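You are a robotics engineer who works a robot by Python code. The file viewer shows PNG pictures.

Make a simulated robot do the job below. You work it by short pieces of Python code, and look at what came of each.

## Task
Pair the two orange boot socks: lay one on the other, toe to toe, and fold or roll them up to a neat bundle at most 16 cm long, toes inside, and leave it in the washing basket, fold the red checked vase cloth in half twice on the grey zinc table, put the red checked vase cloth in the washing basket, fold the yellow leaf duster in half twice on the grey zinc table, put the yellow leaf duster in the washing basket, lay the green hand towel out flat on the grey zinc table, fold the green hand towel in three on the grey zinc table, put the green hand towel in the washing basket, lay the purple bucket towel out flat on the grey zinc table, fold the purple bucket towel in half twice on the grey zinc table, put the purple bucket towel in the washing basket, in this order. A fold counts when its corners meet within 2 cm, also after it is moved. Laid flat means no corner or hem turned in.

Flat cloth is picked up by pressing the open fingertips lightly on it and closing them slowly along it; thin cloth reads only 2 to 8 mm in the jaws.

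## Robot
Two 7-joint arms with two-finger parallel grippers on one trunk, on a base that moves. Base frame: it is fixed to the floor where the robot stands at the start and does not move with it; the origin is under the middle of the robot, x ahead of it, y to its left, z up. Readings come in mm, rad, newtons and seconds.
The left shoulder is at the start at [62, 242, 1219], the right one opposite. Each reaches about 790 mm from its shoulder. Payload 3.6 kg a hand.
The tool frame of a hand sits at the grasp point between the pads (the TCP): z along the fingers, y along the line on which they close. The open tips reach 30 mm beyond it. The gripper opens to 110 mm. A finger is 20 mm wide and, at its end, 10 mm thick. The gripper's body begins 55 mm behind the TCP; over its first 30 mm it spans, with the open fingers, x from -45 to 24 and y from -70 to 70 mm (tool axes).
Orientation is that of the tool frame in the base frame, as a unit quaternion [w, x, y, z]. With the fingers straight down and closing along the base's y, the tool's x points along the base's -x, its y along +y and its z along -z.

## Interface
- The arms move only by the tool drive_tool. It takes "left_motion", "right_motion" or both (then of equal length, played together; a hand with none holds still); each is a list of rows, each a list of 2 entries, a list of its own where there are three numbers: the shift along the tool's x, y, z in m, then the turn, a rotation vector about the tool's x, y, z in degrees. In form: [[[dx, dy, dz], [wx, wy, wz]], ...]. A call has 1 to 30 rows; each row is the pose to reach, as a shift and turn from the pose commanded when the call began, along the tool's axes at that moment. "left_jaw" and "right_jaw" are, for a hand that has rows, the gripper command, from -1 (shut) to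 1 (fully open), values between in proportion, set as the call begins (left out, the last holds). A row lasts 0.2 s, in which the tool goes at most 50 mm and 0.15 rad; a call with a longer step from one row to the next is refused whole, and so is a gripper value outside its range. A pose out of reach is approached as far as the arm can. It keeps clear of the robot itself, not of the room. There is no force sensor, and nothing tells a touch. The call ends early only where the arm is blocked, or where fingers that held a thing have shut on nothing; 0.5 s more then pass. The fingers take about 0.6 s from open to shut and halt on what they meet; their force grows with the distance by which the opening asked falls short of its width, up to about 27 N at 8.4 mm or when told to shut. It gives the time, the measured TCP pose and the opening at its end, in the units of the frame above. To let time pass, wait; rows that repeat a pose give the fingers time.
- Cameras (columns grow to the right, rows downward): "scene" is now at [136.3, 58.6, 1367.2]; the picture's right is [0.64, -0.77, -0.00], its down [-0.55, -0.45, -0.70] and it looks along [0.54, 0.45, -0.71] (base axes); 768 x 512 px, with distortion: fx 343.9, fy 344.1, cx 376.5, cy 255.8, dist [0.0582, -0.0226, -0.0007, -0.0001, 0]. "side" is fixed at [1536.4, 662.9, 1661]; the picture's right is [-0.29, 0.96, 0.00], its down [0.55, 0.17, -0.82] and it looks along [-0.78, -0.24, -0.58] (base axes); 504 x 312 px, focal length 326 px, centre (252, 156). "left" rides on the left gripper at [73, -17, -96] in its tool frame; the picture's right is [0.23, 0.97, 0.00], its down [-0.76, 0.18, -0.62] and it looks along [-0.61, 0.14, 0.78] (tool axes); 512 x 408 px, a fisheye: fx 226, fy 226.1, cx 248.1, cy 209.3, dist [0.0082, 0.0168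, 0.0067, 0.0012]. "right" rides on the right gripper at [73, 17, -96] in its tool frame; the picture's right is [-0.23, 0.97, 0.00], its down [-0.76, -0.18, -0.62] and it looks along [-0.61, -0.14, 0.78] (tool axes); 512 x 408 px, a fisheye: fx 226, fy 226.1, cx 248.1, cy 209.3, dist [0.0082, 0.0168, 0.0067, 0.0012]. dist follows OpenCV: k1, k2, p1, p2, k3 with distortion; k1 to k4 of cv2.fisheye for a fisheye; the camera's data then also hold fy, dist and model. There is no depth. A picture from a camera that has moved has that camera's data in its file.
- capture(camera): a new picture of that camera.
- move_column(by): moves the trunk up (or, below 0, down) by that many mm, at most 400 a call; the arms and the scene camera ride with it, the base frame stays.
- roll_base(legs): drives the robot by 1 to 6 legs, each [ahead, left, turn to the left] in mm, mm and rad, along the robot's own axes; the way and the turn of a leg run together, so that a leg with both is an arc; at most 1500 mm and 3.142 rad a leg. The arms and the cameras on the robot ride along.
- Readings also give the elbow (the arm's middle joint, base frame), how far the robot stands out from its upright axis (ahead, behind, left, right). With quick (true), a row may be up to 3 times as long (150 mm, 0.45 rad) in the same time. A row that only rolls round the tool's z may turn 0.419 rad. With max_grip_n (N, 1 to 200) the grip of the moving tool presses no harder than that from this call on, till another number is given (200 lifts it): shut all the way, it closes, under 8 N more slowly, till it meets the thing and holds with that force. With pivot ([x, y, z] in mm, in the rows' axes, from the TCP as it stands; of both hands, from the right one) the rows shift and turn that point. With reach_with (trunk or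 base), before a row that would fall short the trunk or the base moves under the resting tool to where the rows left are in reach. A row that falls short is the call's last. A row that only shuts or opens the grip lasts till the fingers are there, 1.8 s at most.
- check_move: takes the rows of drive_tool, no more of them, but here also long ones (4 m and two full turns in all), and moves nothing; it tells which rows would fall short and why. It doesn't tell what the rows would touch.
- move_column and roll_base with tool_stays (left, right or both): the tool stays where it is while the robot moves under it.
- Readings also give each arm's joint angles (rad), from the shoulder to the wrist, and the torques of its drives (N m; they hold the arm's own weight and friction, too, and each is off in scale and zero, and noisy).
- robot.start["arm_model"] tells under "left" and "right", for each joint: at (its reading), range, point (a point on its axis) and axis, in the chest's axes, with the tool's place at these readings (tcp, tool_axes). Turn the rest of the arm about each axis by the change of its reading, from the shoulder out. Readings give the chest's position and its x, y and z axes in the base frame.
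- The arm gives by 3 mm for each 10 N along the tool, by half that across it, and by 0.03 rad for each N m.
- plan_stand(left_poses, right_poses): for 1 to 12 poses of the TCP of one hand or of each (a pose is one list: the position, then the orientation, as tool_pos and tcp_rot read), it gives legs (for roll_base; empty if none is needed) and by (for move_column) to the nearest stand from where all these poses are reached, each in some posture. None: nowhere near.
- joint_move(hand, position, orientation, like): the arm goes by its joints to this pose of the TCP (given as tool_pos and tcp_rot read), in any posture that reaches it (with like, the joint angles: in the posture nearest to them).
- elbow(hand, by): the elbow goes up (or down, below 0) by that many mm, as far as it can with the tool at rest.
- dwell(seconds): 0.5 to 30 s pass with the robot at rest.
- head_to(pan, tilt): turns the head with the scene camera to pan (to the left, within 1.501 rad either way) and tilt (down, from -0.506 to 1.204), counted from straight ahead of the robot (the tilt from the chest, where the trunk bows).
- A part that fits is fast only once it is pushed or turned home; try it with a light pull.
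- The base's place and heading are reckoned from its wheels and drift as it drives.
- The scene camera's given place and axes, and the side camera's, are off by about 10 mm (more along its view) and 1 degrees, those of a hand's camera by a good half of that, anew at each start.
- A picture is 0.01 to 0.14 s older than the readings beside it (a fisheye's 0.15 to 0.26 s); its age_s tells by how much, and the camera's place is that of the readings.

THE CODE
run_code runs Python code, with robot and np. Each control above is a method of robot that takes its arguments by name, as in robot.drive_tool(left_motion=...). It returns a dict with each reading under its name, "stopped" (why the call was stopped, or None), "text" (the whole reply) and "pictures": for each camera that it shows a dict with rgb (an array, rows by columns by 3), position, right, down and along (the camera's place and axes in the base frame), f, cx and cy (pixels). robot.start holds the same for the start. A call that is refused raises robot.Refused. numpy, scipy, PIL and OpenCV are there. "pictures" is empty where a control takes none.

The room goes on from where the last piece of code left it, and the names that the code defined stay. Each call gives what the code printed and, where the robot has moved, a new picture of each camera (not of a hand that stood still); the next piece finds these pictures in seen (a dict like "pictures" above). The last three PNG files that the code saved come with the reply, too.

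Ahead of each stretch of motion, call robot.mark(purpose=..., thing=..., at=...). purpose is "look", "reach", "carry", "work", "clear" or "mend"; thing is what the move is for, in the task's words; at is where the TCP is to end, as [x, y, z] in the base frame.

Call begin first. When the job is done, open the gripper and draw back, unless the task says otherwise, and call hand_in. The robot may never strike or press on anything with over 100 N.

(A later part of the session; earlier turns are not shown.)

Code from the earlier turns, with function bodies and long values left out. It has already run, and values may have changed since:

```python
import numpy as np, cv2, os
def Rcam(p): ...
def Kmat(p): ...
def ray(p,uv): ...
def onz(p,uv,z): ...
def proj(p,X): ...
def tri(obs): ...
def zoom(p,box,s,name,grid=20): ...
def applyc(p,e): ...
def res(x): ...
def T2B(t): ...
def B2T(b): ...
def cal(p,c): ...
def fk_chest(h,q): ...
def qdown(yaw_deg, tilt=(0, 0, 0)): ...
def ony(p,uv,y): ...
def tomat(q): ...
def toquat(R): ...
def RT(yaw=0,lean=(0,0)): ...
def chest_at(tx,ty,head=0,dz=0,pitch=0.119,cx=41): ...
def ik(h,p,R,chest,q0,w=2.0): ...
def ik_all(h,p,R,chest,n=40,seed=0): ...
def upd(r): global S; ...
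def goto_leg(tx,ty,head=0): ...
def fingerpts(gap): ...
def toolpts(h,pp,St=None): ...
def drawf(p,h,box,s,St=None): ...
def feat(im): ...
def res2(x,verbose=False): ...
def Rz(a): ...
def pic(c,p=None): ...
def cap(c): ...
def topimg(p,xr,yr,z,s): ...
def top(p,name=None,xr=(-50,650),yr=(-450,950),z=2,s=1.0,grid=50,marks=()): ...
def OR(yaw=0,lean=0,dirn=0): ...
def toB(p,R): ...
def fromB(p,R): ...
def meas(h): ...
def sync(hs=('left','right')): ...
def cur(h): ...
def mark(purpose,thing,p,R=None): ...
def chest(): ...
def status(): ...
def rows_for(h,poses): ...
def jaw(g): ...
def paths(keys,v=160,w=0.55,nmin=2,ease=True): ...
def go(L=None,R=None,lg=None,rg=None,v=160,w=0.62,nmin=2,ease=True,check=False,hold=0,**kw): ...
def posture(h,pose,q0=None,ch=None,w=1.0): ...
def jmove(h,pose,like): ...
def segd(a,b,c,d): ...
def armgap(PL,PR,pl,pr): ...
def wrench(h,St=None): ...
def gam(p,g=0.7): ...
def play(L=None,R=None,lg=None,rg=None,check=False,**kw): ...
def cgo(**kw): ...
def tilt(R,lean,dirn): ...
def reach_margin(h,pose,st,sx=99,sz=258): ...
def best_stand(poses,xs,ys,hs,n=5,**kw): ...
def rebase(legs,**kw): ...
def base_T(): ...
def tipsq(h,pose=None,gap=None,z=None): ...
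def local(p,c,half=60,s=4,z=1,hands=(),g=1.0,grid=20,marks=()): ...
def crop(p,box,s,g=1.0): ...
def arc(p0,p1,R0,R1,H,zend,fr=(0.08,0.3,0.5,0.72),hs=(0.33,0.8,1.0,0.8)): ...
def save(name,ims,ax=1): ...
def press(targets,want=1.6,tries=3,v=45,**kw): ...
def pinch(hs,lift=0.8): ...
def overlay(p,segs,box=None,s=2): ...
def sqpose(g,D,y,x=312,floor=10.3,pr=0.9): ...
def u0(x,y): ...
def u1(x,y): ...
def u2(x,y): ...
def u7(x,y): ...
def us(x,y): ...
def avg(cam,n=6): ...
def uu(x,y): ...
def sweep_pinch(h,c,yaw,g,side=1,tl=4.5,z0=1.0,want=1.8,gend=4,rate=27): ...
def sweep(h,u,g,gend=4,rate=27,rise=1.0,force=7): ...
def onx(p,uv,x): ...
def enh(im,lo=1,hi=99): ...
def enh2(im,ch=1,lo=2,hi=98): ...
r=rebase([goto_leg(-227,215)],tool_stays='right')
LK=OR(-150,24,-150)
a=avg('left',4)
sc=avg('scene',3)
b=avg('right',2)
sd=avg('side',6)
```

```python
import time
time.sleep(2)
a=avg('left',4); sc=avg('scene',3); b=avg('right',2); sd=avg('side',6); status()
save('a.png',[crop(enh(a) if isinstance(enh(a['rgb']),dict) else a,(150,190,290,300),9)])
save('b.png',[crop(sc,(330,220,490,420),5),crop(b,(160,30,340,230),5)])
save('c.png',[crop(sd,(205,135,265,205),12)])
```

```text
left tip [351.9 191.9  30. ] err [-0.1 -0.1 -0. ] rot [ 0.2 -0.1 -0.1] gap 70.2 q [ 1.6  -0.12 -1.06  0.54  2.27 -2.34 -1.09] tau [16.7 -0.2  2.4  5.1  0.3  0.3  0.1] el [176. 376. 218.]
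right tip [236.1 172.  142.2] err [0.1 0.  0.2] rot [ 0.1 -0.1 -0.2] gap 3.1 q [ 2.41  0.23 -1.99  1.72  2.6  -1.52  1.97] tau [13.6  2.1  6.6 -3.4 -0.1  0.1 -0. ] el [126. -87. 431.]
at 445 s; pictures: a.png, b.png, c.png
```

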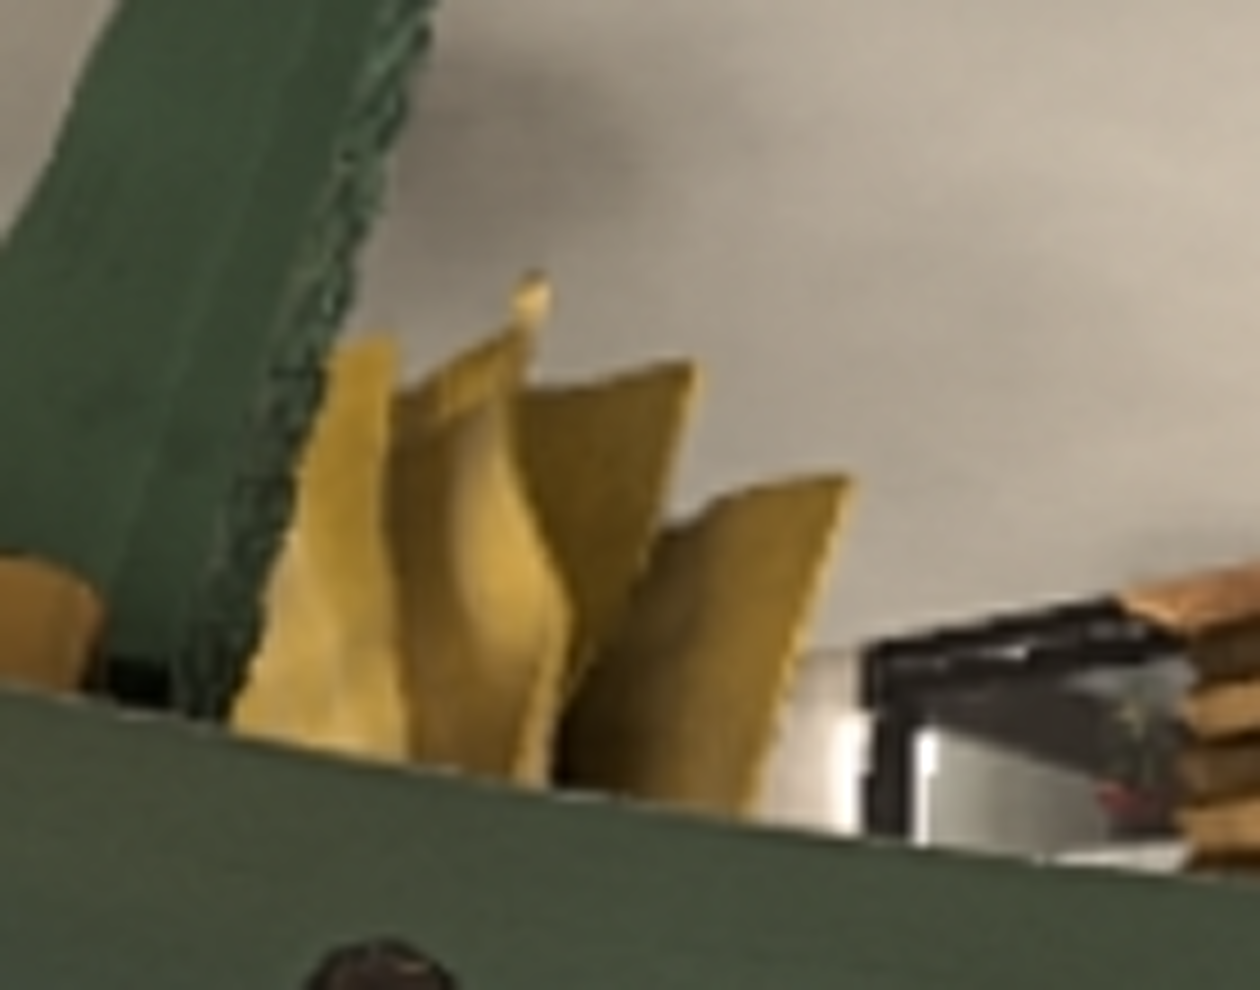

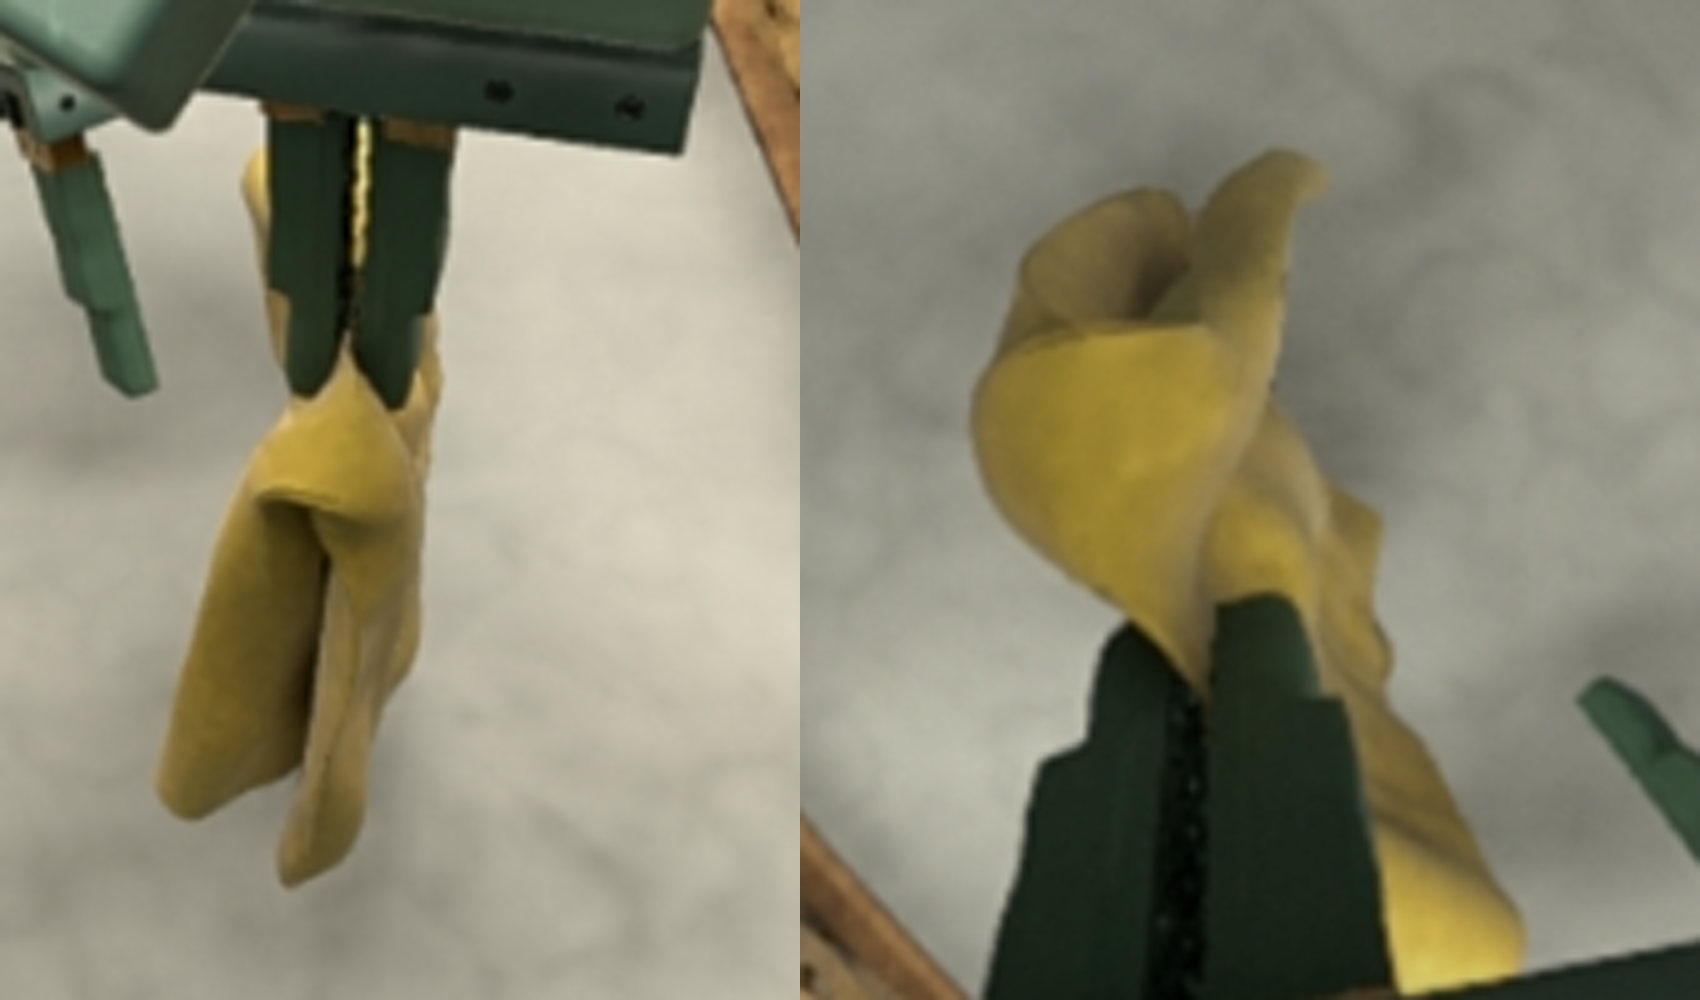

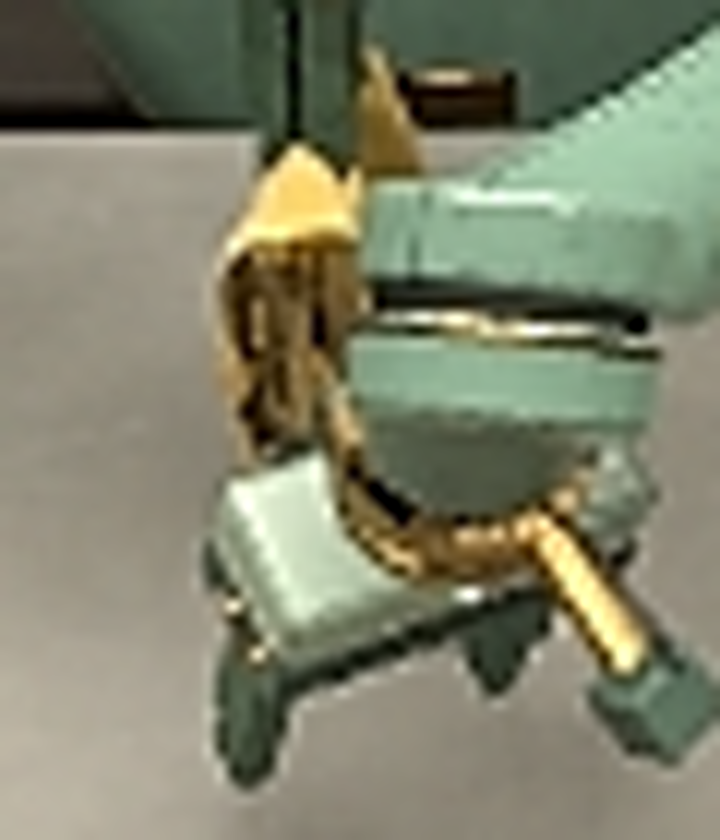

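```python
Y4=OR(80)
mark('mend','yellow leaf duster',[215,150,8],Y4)
LP=OR(-125,10,-125)
cgo(L=[([362,225,55],LK),([360,330,105],OR(-135,14,-135)),([350,390,120],LP),([350,392,120],LP)],R=[([238,170,145],OR(-5)),([290,150,148],OR(30)),([370,145,142],OR(65)),([402,148,134],Y4)],v=[150,200,170,110],w=0.7)
time.sleep(1.0)
X=[(-37,110,5),(-90,78,10),(-140,42,14),(-170,18,17),(-187,8,20)]
R=[(np.array([402+dx,148,z]),tilt(Y4,l,0)) for dx,z,l in X]
cgo(R=R,v=[100,110,110,90,60])
b0=avg('right',2); a=avg('left',2); sc=avg('scene',2); sd=avg('side',4); status()
save('a.png',[top(b0,xr=(170,370),yr=(60,260),z=4,s=4,grid=20),top(a,xr=(170,370),yr=(60,260),z=4,s=4,grid=20)])
save('b.png',[crop(b0,(170,20,420,240),4),crop(sc,(320,270,500,420),5)])
save('c.png',[crop(sd,(195,155,275,215),10)])
```

```text
left tip [350.5 391.8 120. ] err [ 0.5 -0.2 -0. ] rot [-0.2 -0.  -0.1] gap 70.2 q [ 1.68  0.56 -1.13  1.34  2.5  -2.42 -0.47] tau [14.9  0.7  4.2  2.1  0.   0.1  0.1] el [150. 585. 244.]
right tip [214.7 147.9   9.4] err [-0.3 -0.1  1.4] rot [ 0.1 -0.1 -0.3] gap 3.1 q [ 1.88  0.38 -1.81  2.17  1.71 -1.72  0.97] tau [11.  -0.7  5.4  0.   0.   0.  -0. ] el [ 167. -133.  281.]
at 453 s; pictures: scene, right, left, side, a.png, b.png, c.png
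```

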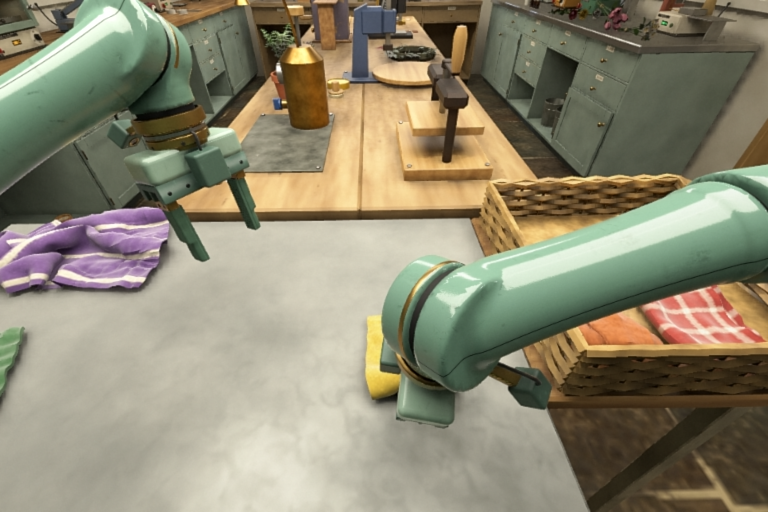

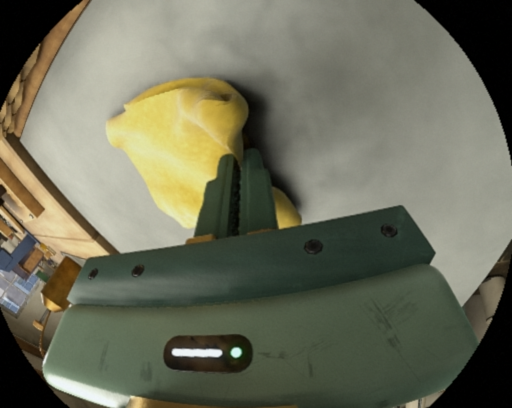

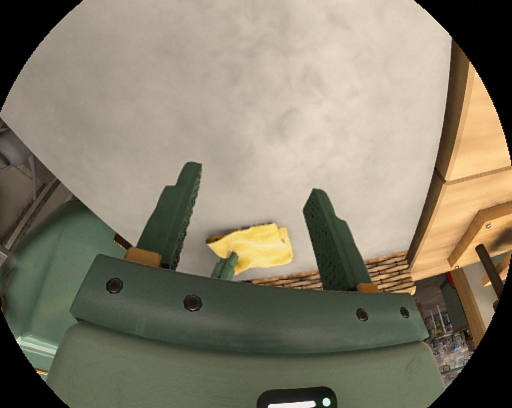

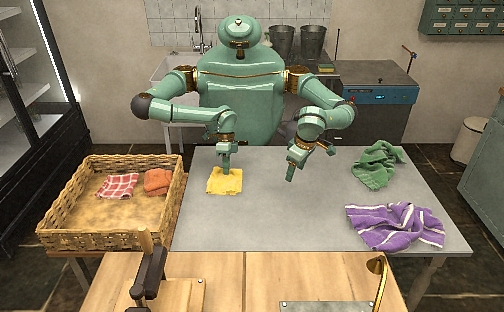

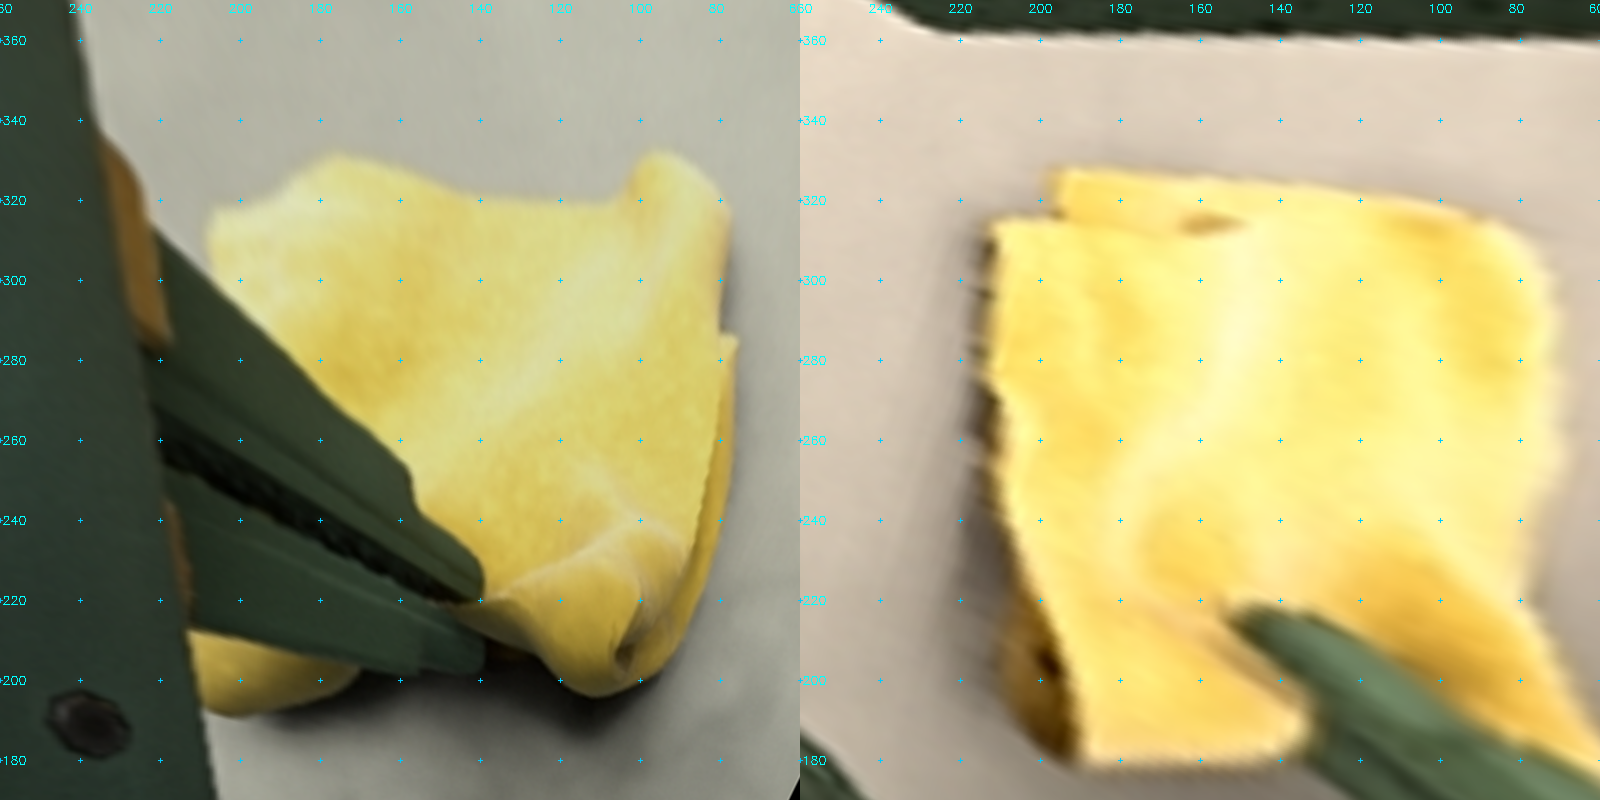

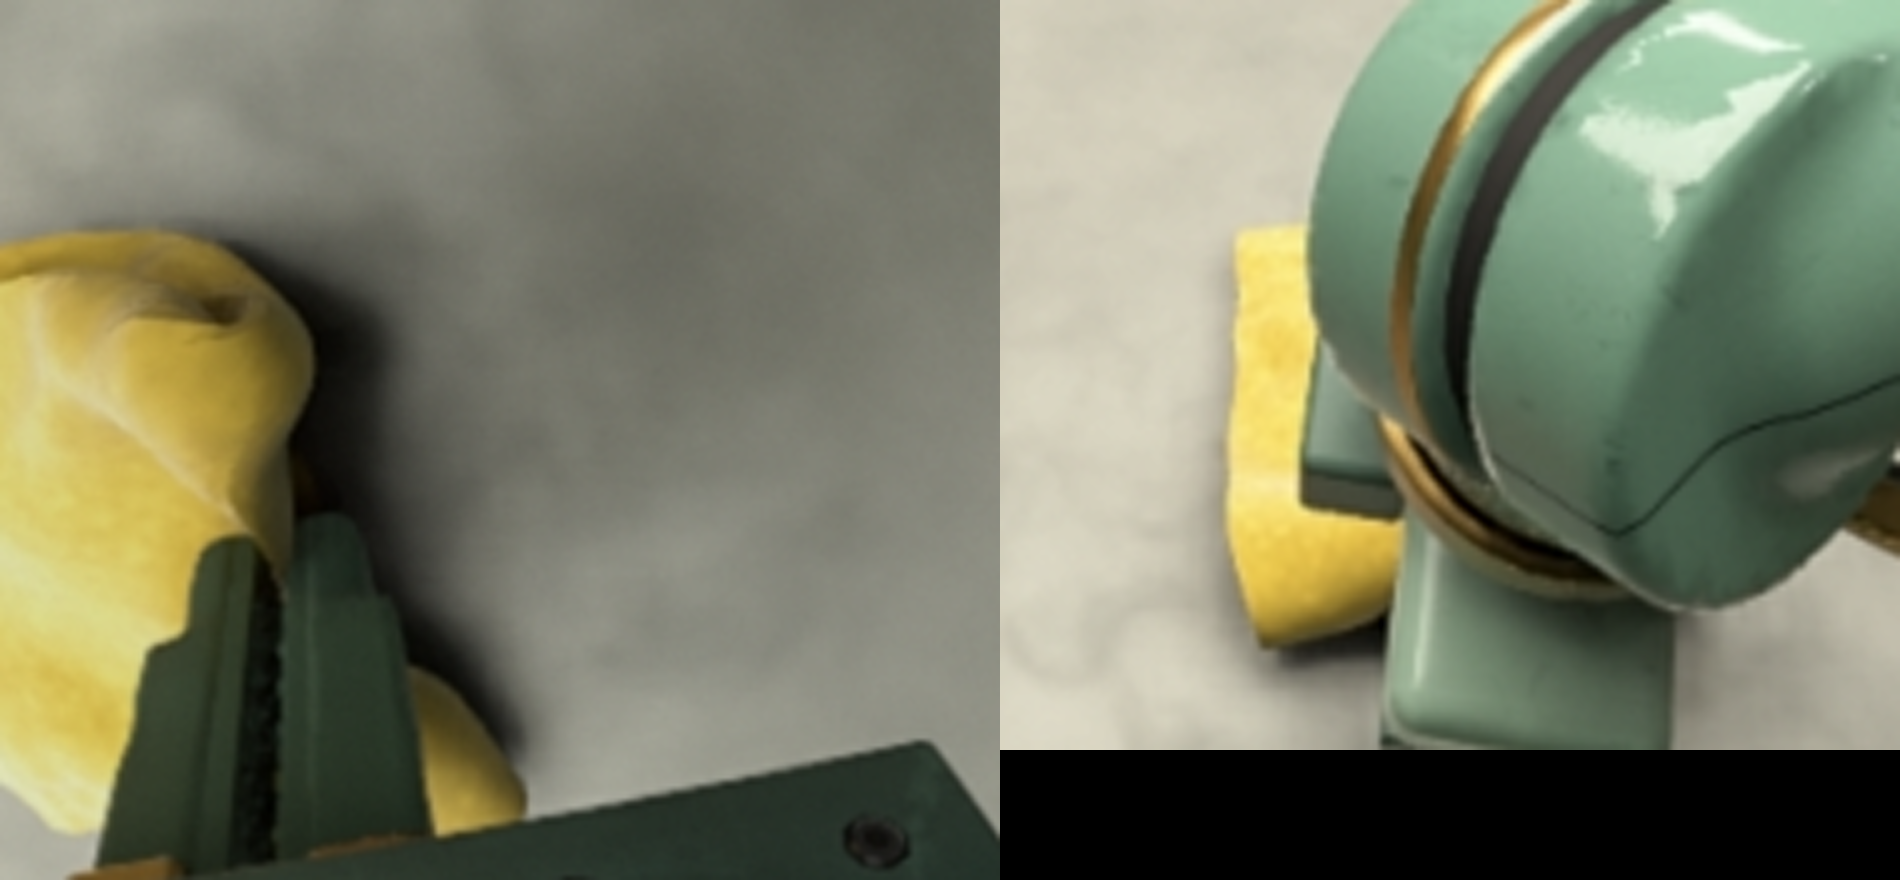

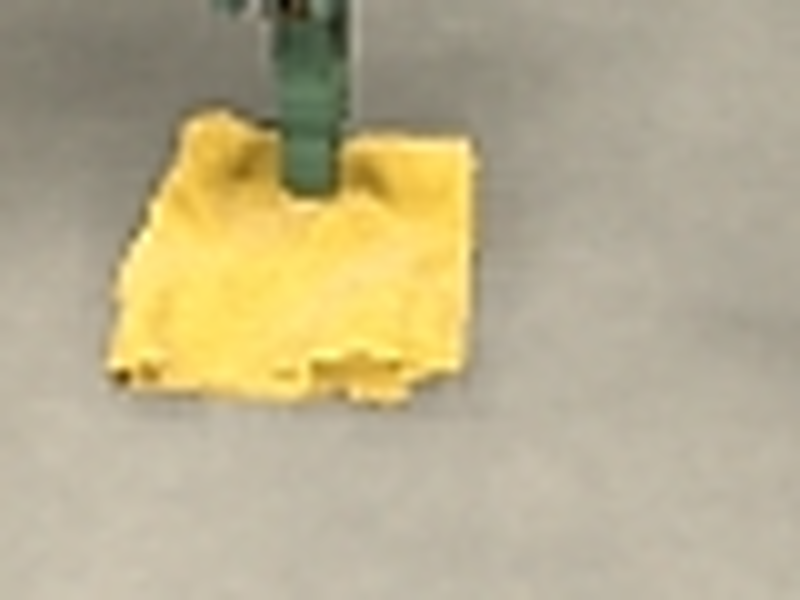

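```python
LK=OR(-135,36,-135)
mark('mend','yellow leaf duster',[345,228,22],LK)
cgo(L=[([352,290,80],OR(-132,26,-132)),([347,236,36],LK),([345,228,22],LK)],lg=80,v=[180,160,80],w=0.7)
a=avg('left',4); status(); print(a['position'])
save('a.png',[crop(a,(160,130,340,270),7)])
save('b.png',[top(a,xr=(170,370),yr=(60,260),z=2,s=4.5,grid=20)])
```

```text
left tip [344.8 228.1  22. ] err [-0.2  0.1  0. ] rot [ 0.1  0.  -0. ] gap 80.1 q [ 1.49  0.09 -1.01  0.74  2.43 -2.28 -0.88] tau [17.1 -0.3  3.1  5.2  0.5  0.4  0. ] el [175. 444. 184.]
right tip [214.9 148.1   9.4] err [-0.1  0.1  1.4] rot [-0.  -0.1 -0.3] gap 3.1 q [ 1.88  0.38 -1.81  2.16  1.71 -1.72  0.97] tau [10.8 -0.1  5.7 -0.4 -0.1  0.1 -0. ] el [ 167. -133.  281.]
[422.61198882 333.8214816   74.11739838]
at 455 s; pictures: scene, left, side, a.png, b.png
```

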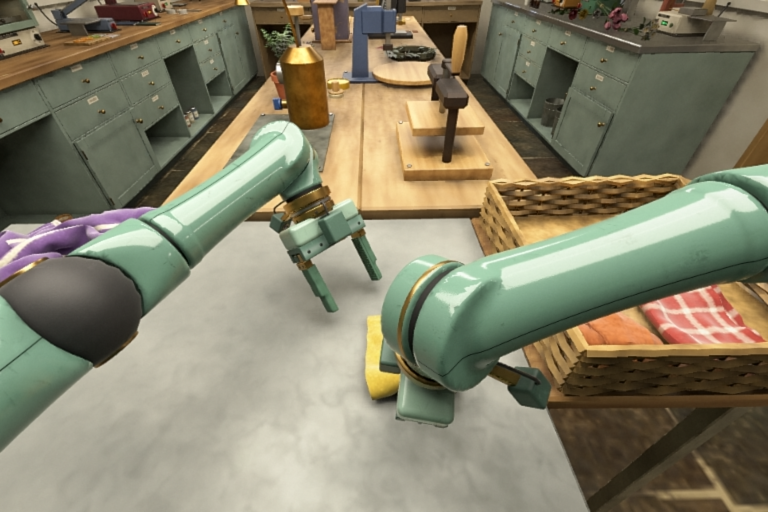

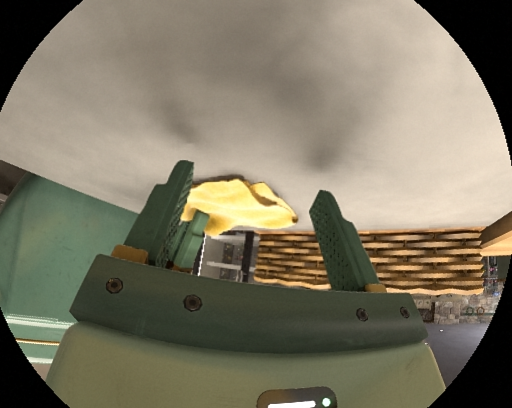

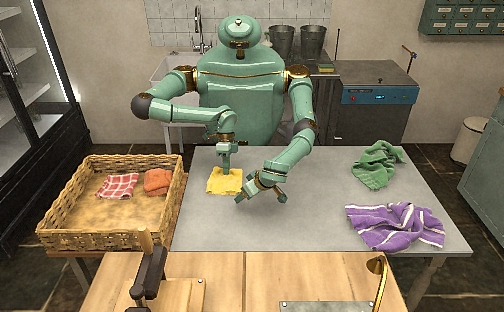

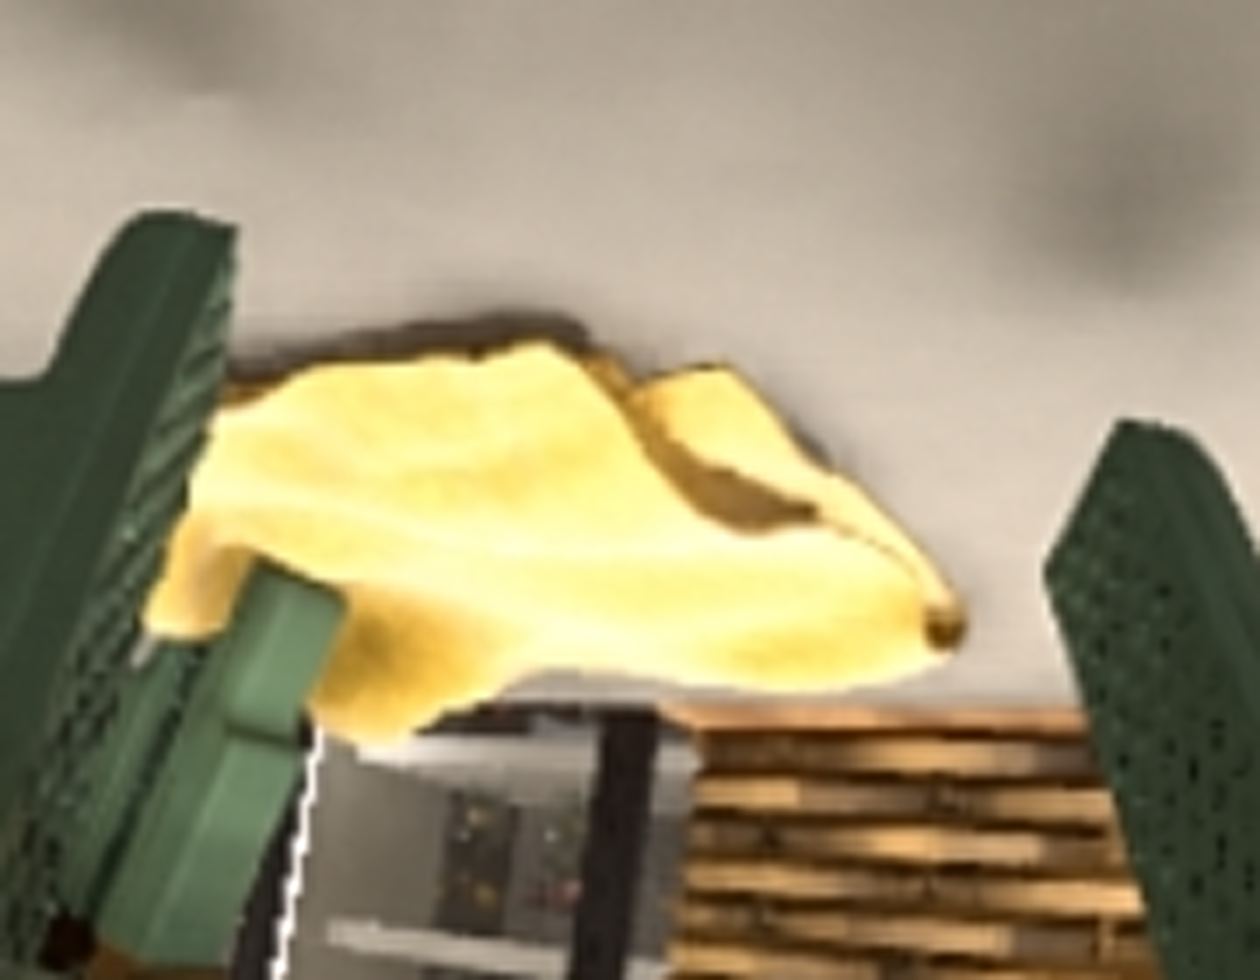

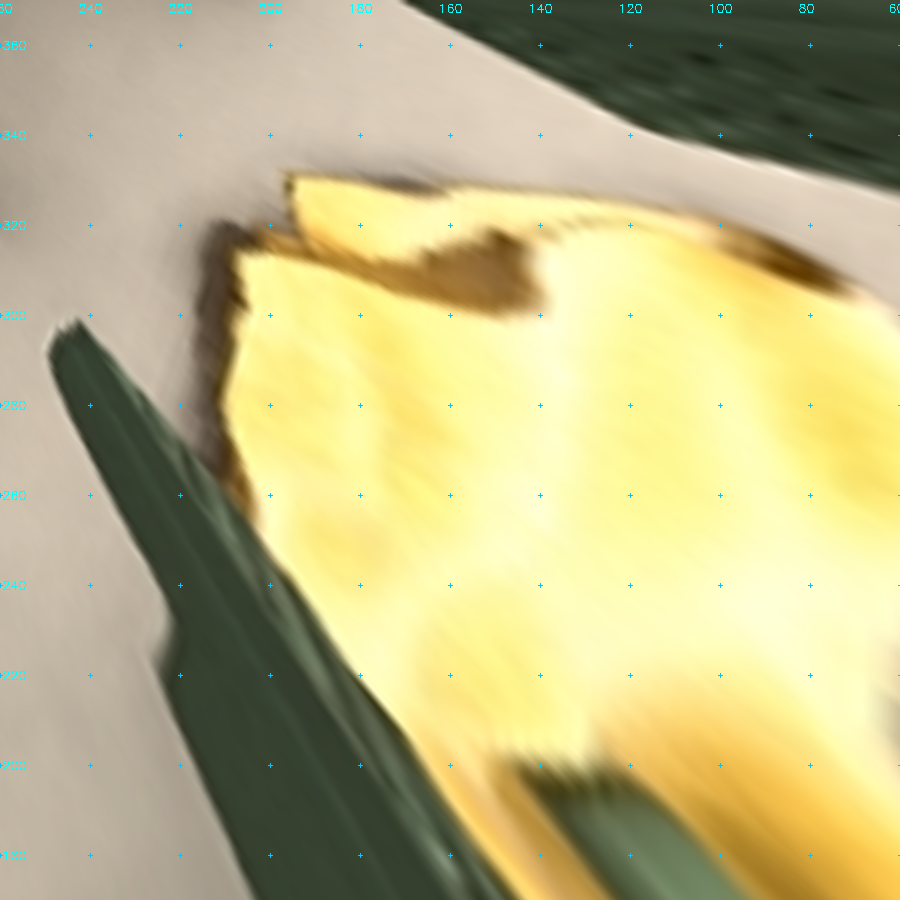

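```python
a=avg('left',10)
c=crop(a,(195,165,305,235),13)
g=np.clip(255*(c.astype(float)/255)**0.6,0,255).astype(np.uint8)
bl=np.repeat(np.clip((c[...,2:3].astype(float)-0)*1.3,0,255).astype(np.uint8),3,2)
save('a.png',[g]); save('b.png',[bl])
sd=avg('side',16)
save('c.png',[crop(sd,(200,160,250,200),22)])
```

```text
at 455 s; pictures: a.png, b.png, c.png
```

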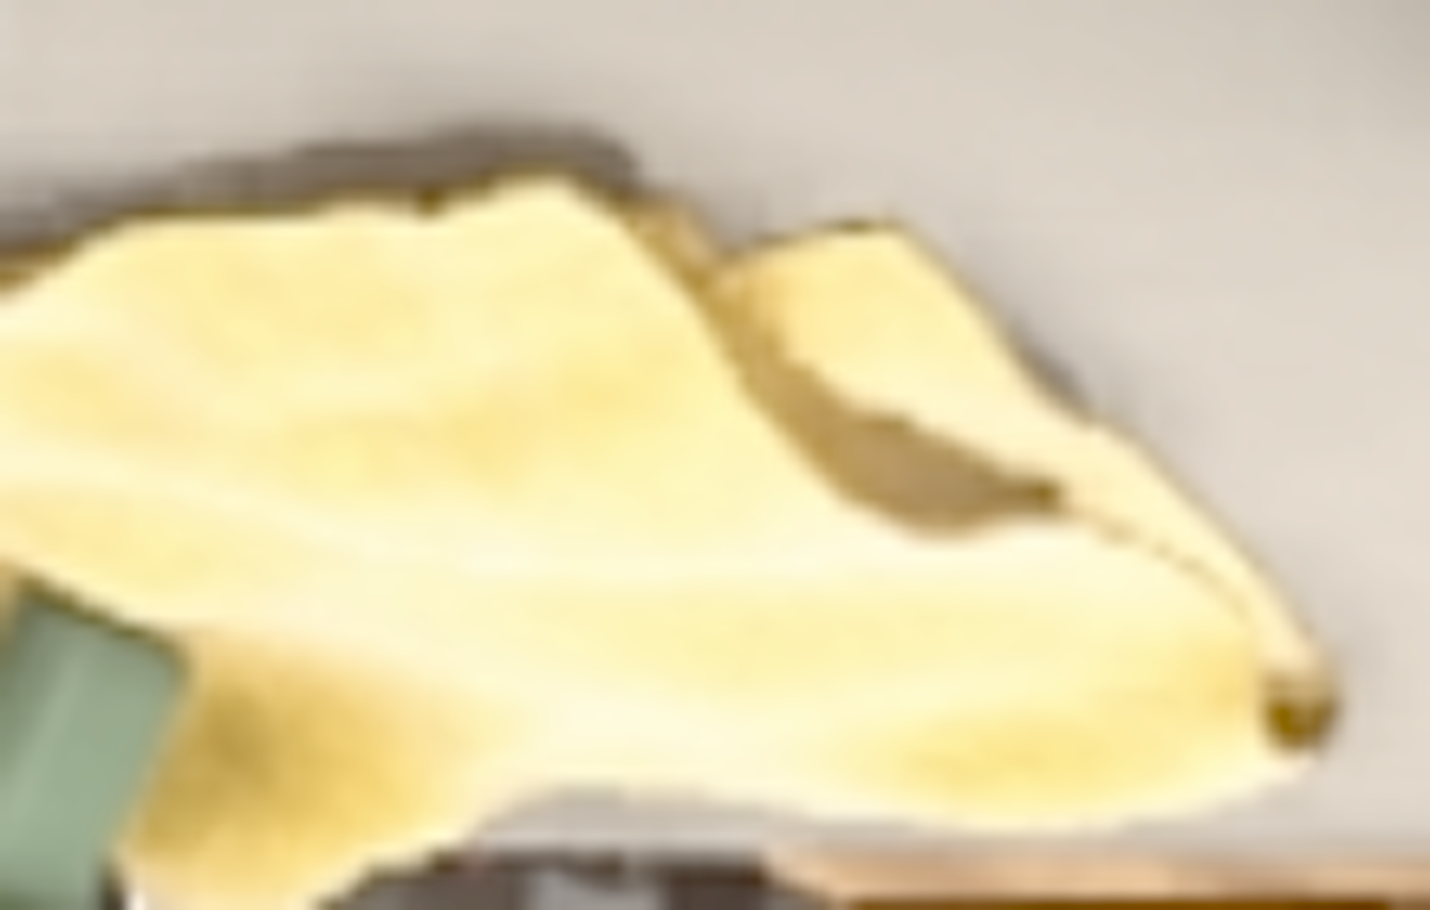

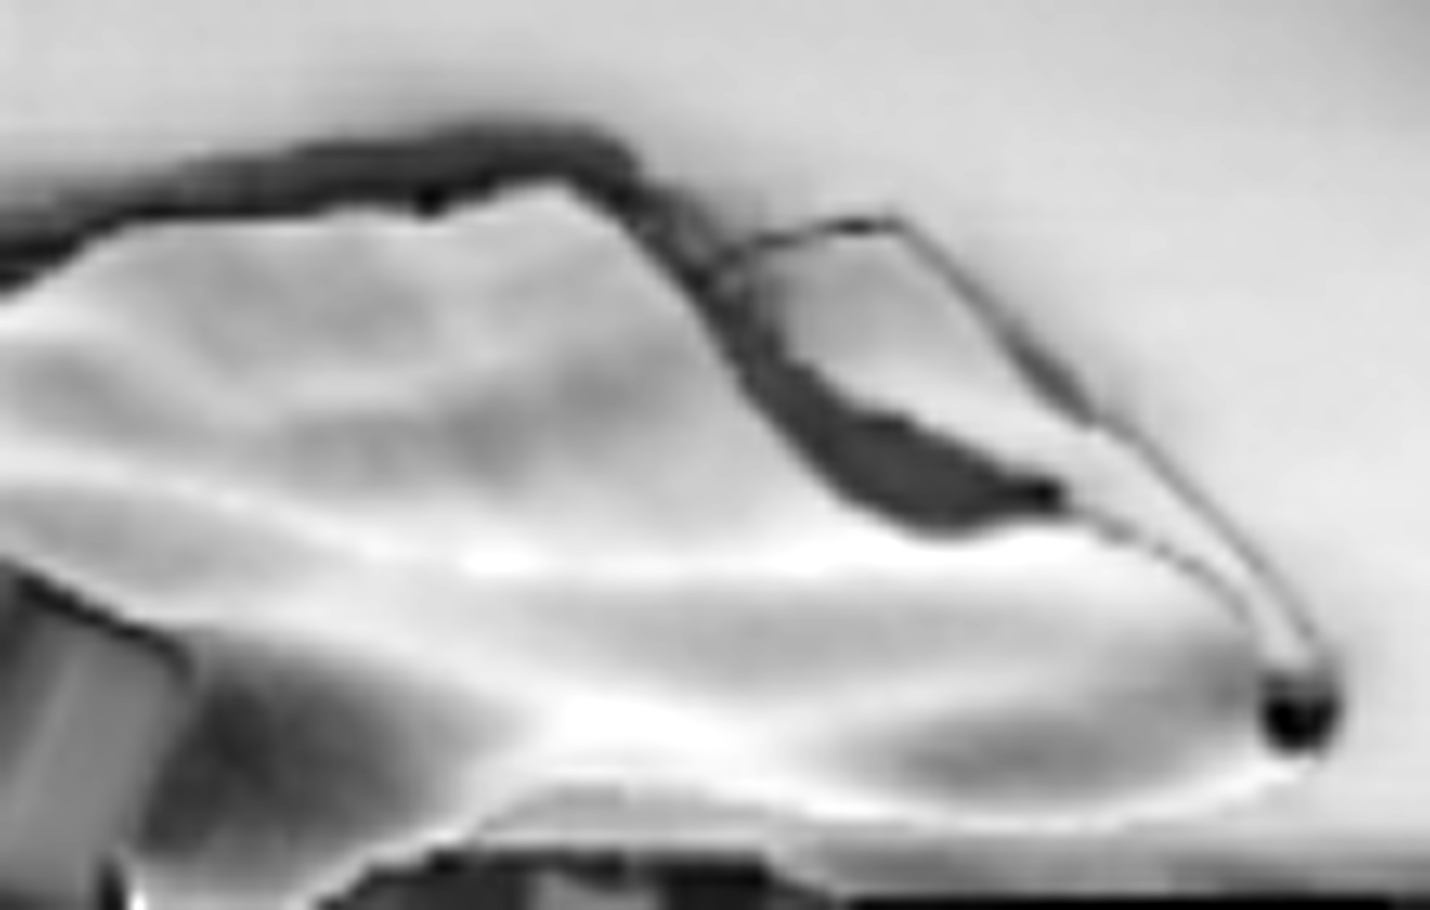

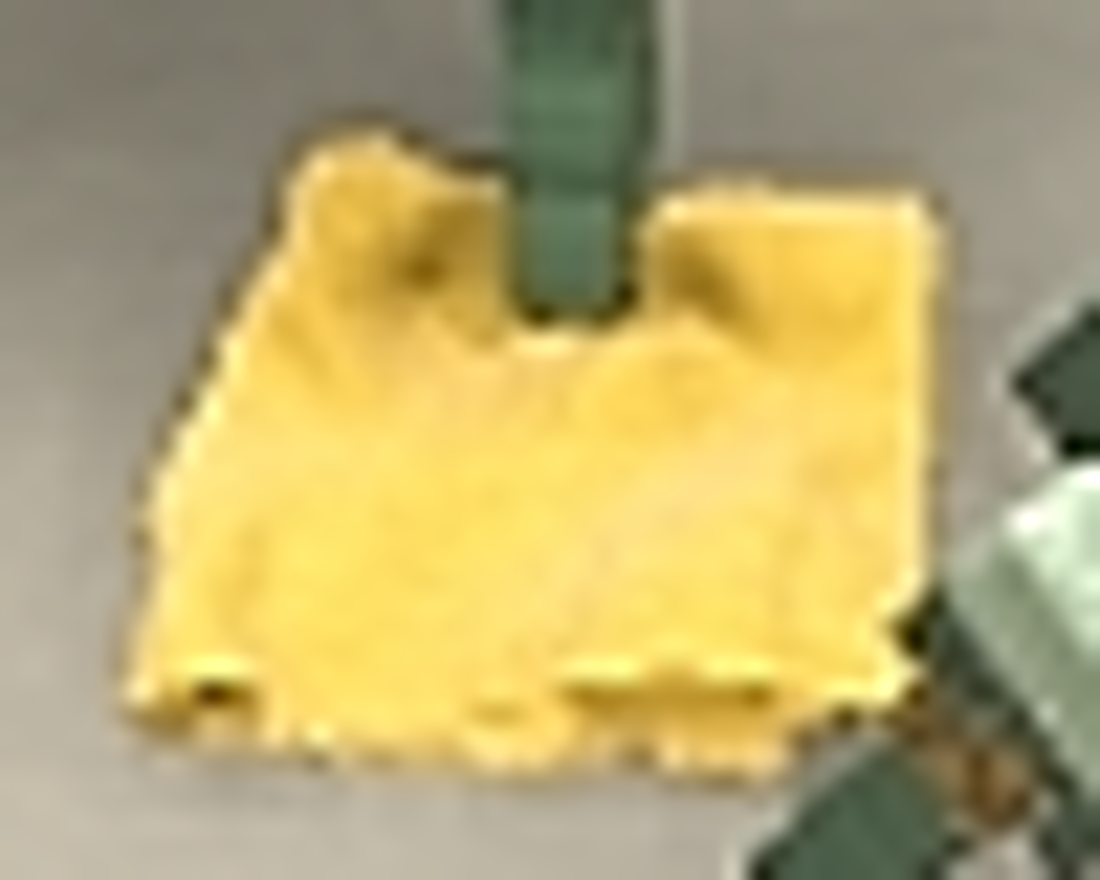

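```python
p0,R0=cur('right')
HL=OR(-90,12,-90); HR=OR(90,12,90)
mark('mend','yellow leaf duster',[215,100,55],HR)
play(R=[(p0+[0,0,3],R0)],rg=32,max_grip_n=200)
Lp=[([340,245,50],OR(-130,30,-130)),([270,240,72],OR(-105,18,-105)),([222,205,58],HL)]
Rp=[(p0+[-8,0,34],tilt(OR(82),14,10)),([210,115,58],OR(87,10,60)),([222,100,58],HR)]
cgo(L=Lp,R=Rp,v=[90,150,120],w=0.7)
a=avg('left',3); b=avg('right',3); sc=avg('scene',2); status()
save('a.png',[top(a,xr=(160,360),yr=(50,250),z=4,s=4,grid=20),top(b,xr=(160,360),yr=(50,250),z=4,s=4,grid=20)])
save('b.png',[crop(a,(170,90,370,270),4.5),crop(b,(110,70,310,250),4.5)])
save('c.png',[crop(sc,(330,270,510,430),5)])
```

```text
left tip [222.2 205.1  57.9] err [ 0.2  0.1 -0.1] rot [ 0.1  0.  -0. ] gap 80.1 q [ 1.61  0.38 -1.33  1.89  2.12 -1.93  0.54] tau [13.2  0.7  4.9  1.6 -0.   0.3  0. ] el [169. 528. 214.]
right tip [222.4 100.3  58.7] err [0.4 0.3 0.7] rot [-0.2  0.1 -0.1] gap 32.2 q [ 1.83  0.69 -1.58  2.03  2.16 -1.65  0.26] tau [12.5 -0.   7.3 -0.6 -0.2  0.1 -0. ] el [ 127. -218.  272.]
at 458 s; pictures: scene, right, left, side, a.png, b.png, c.png
```

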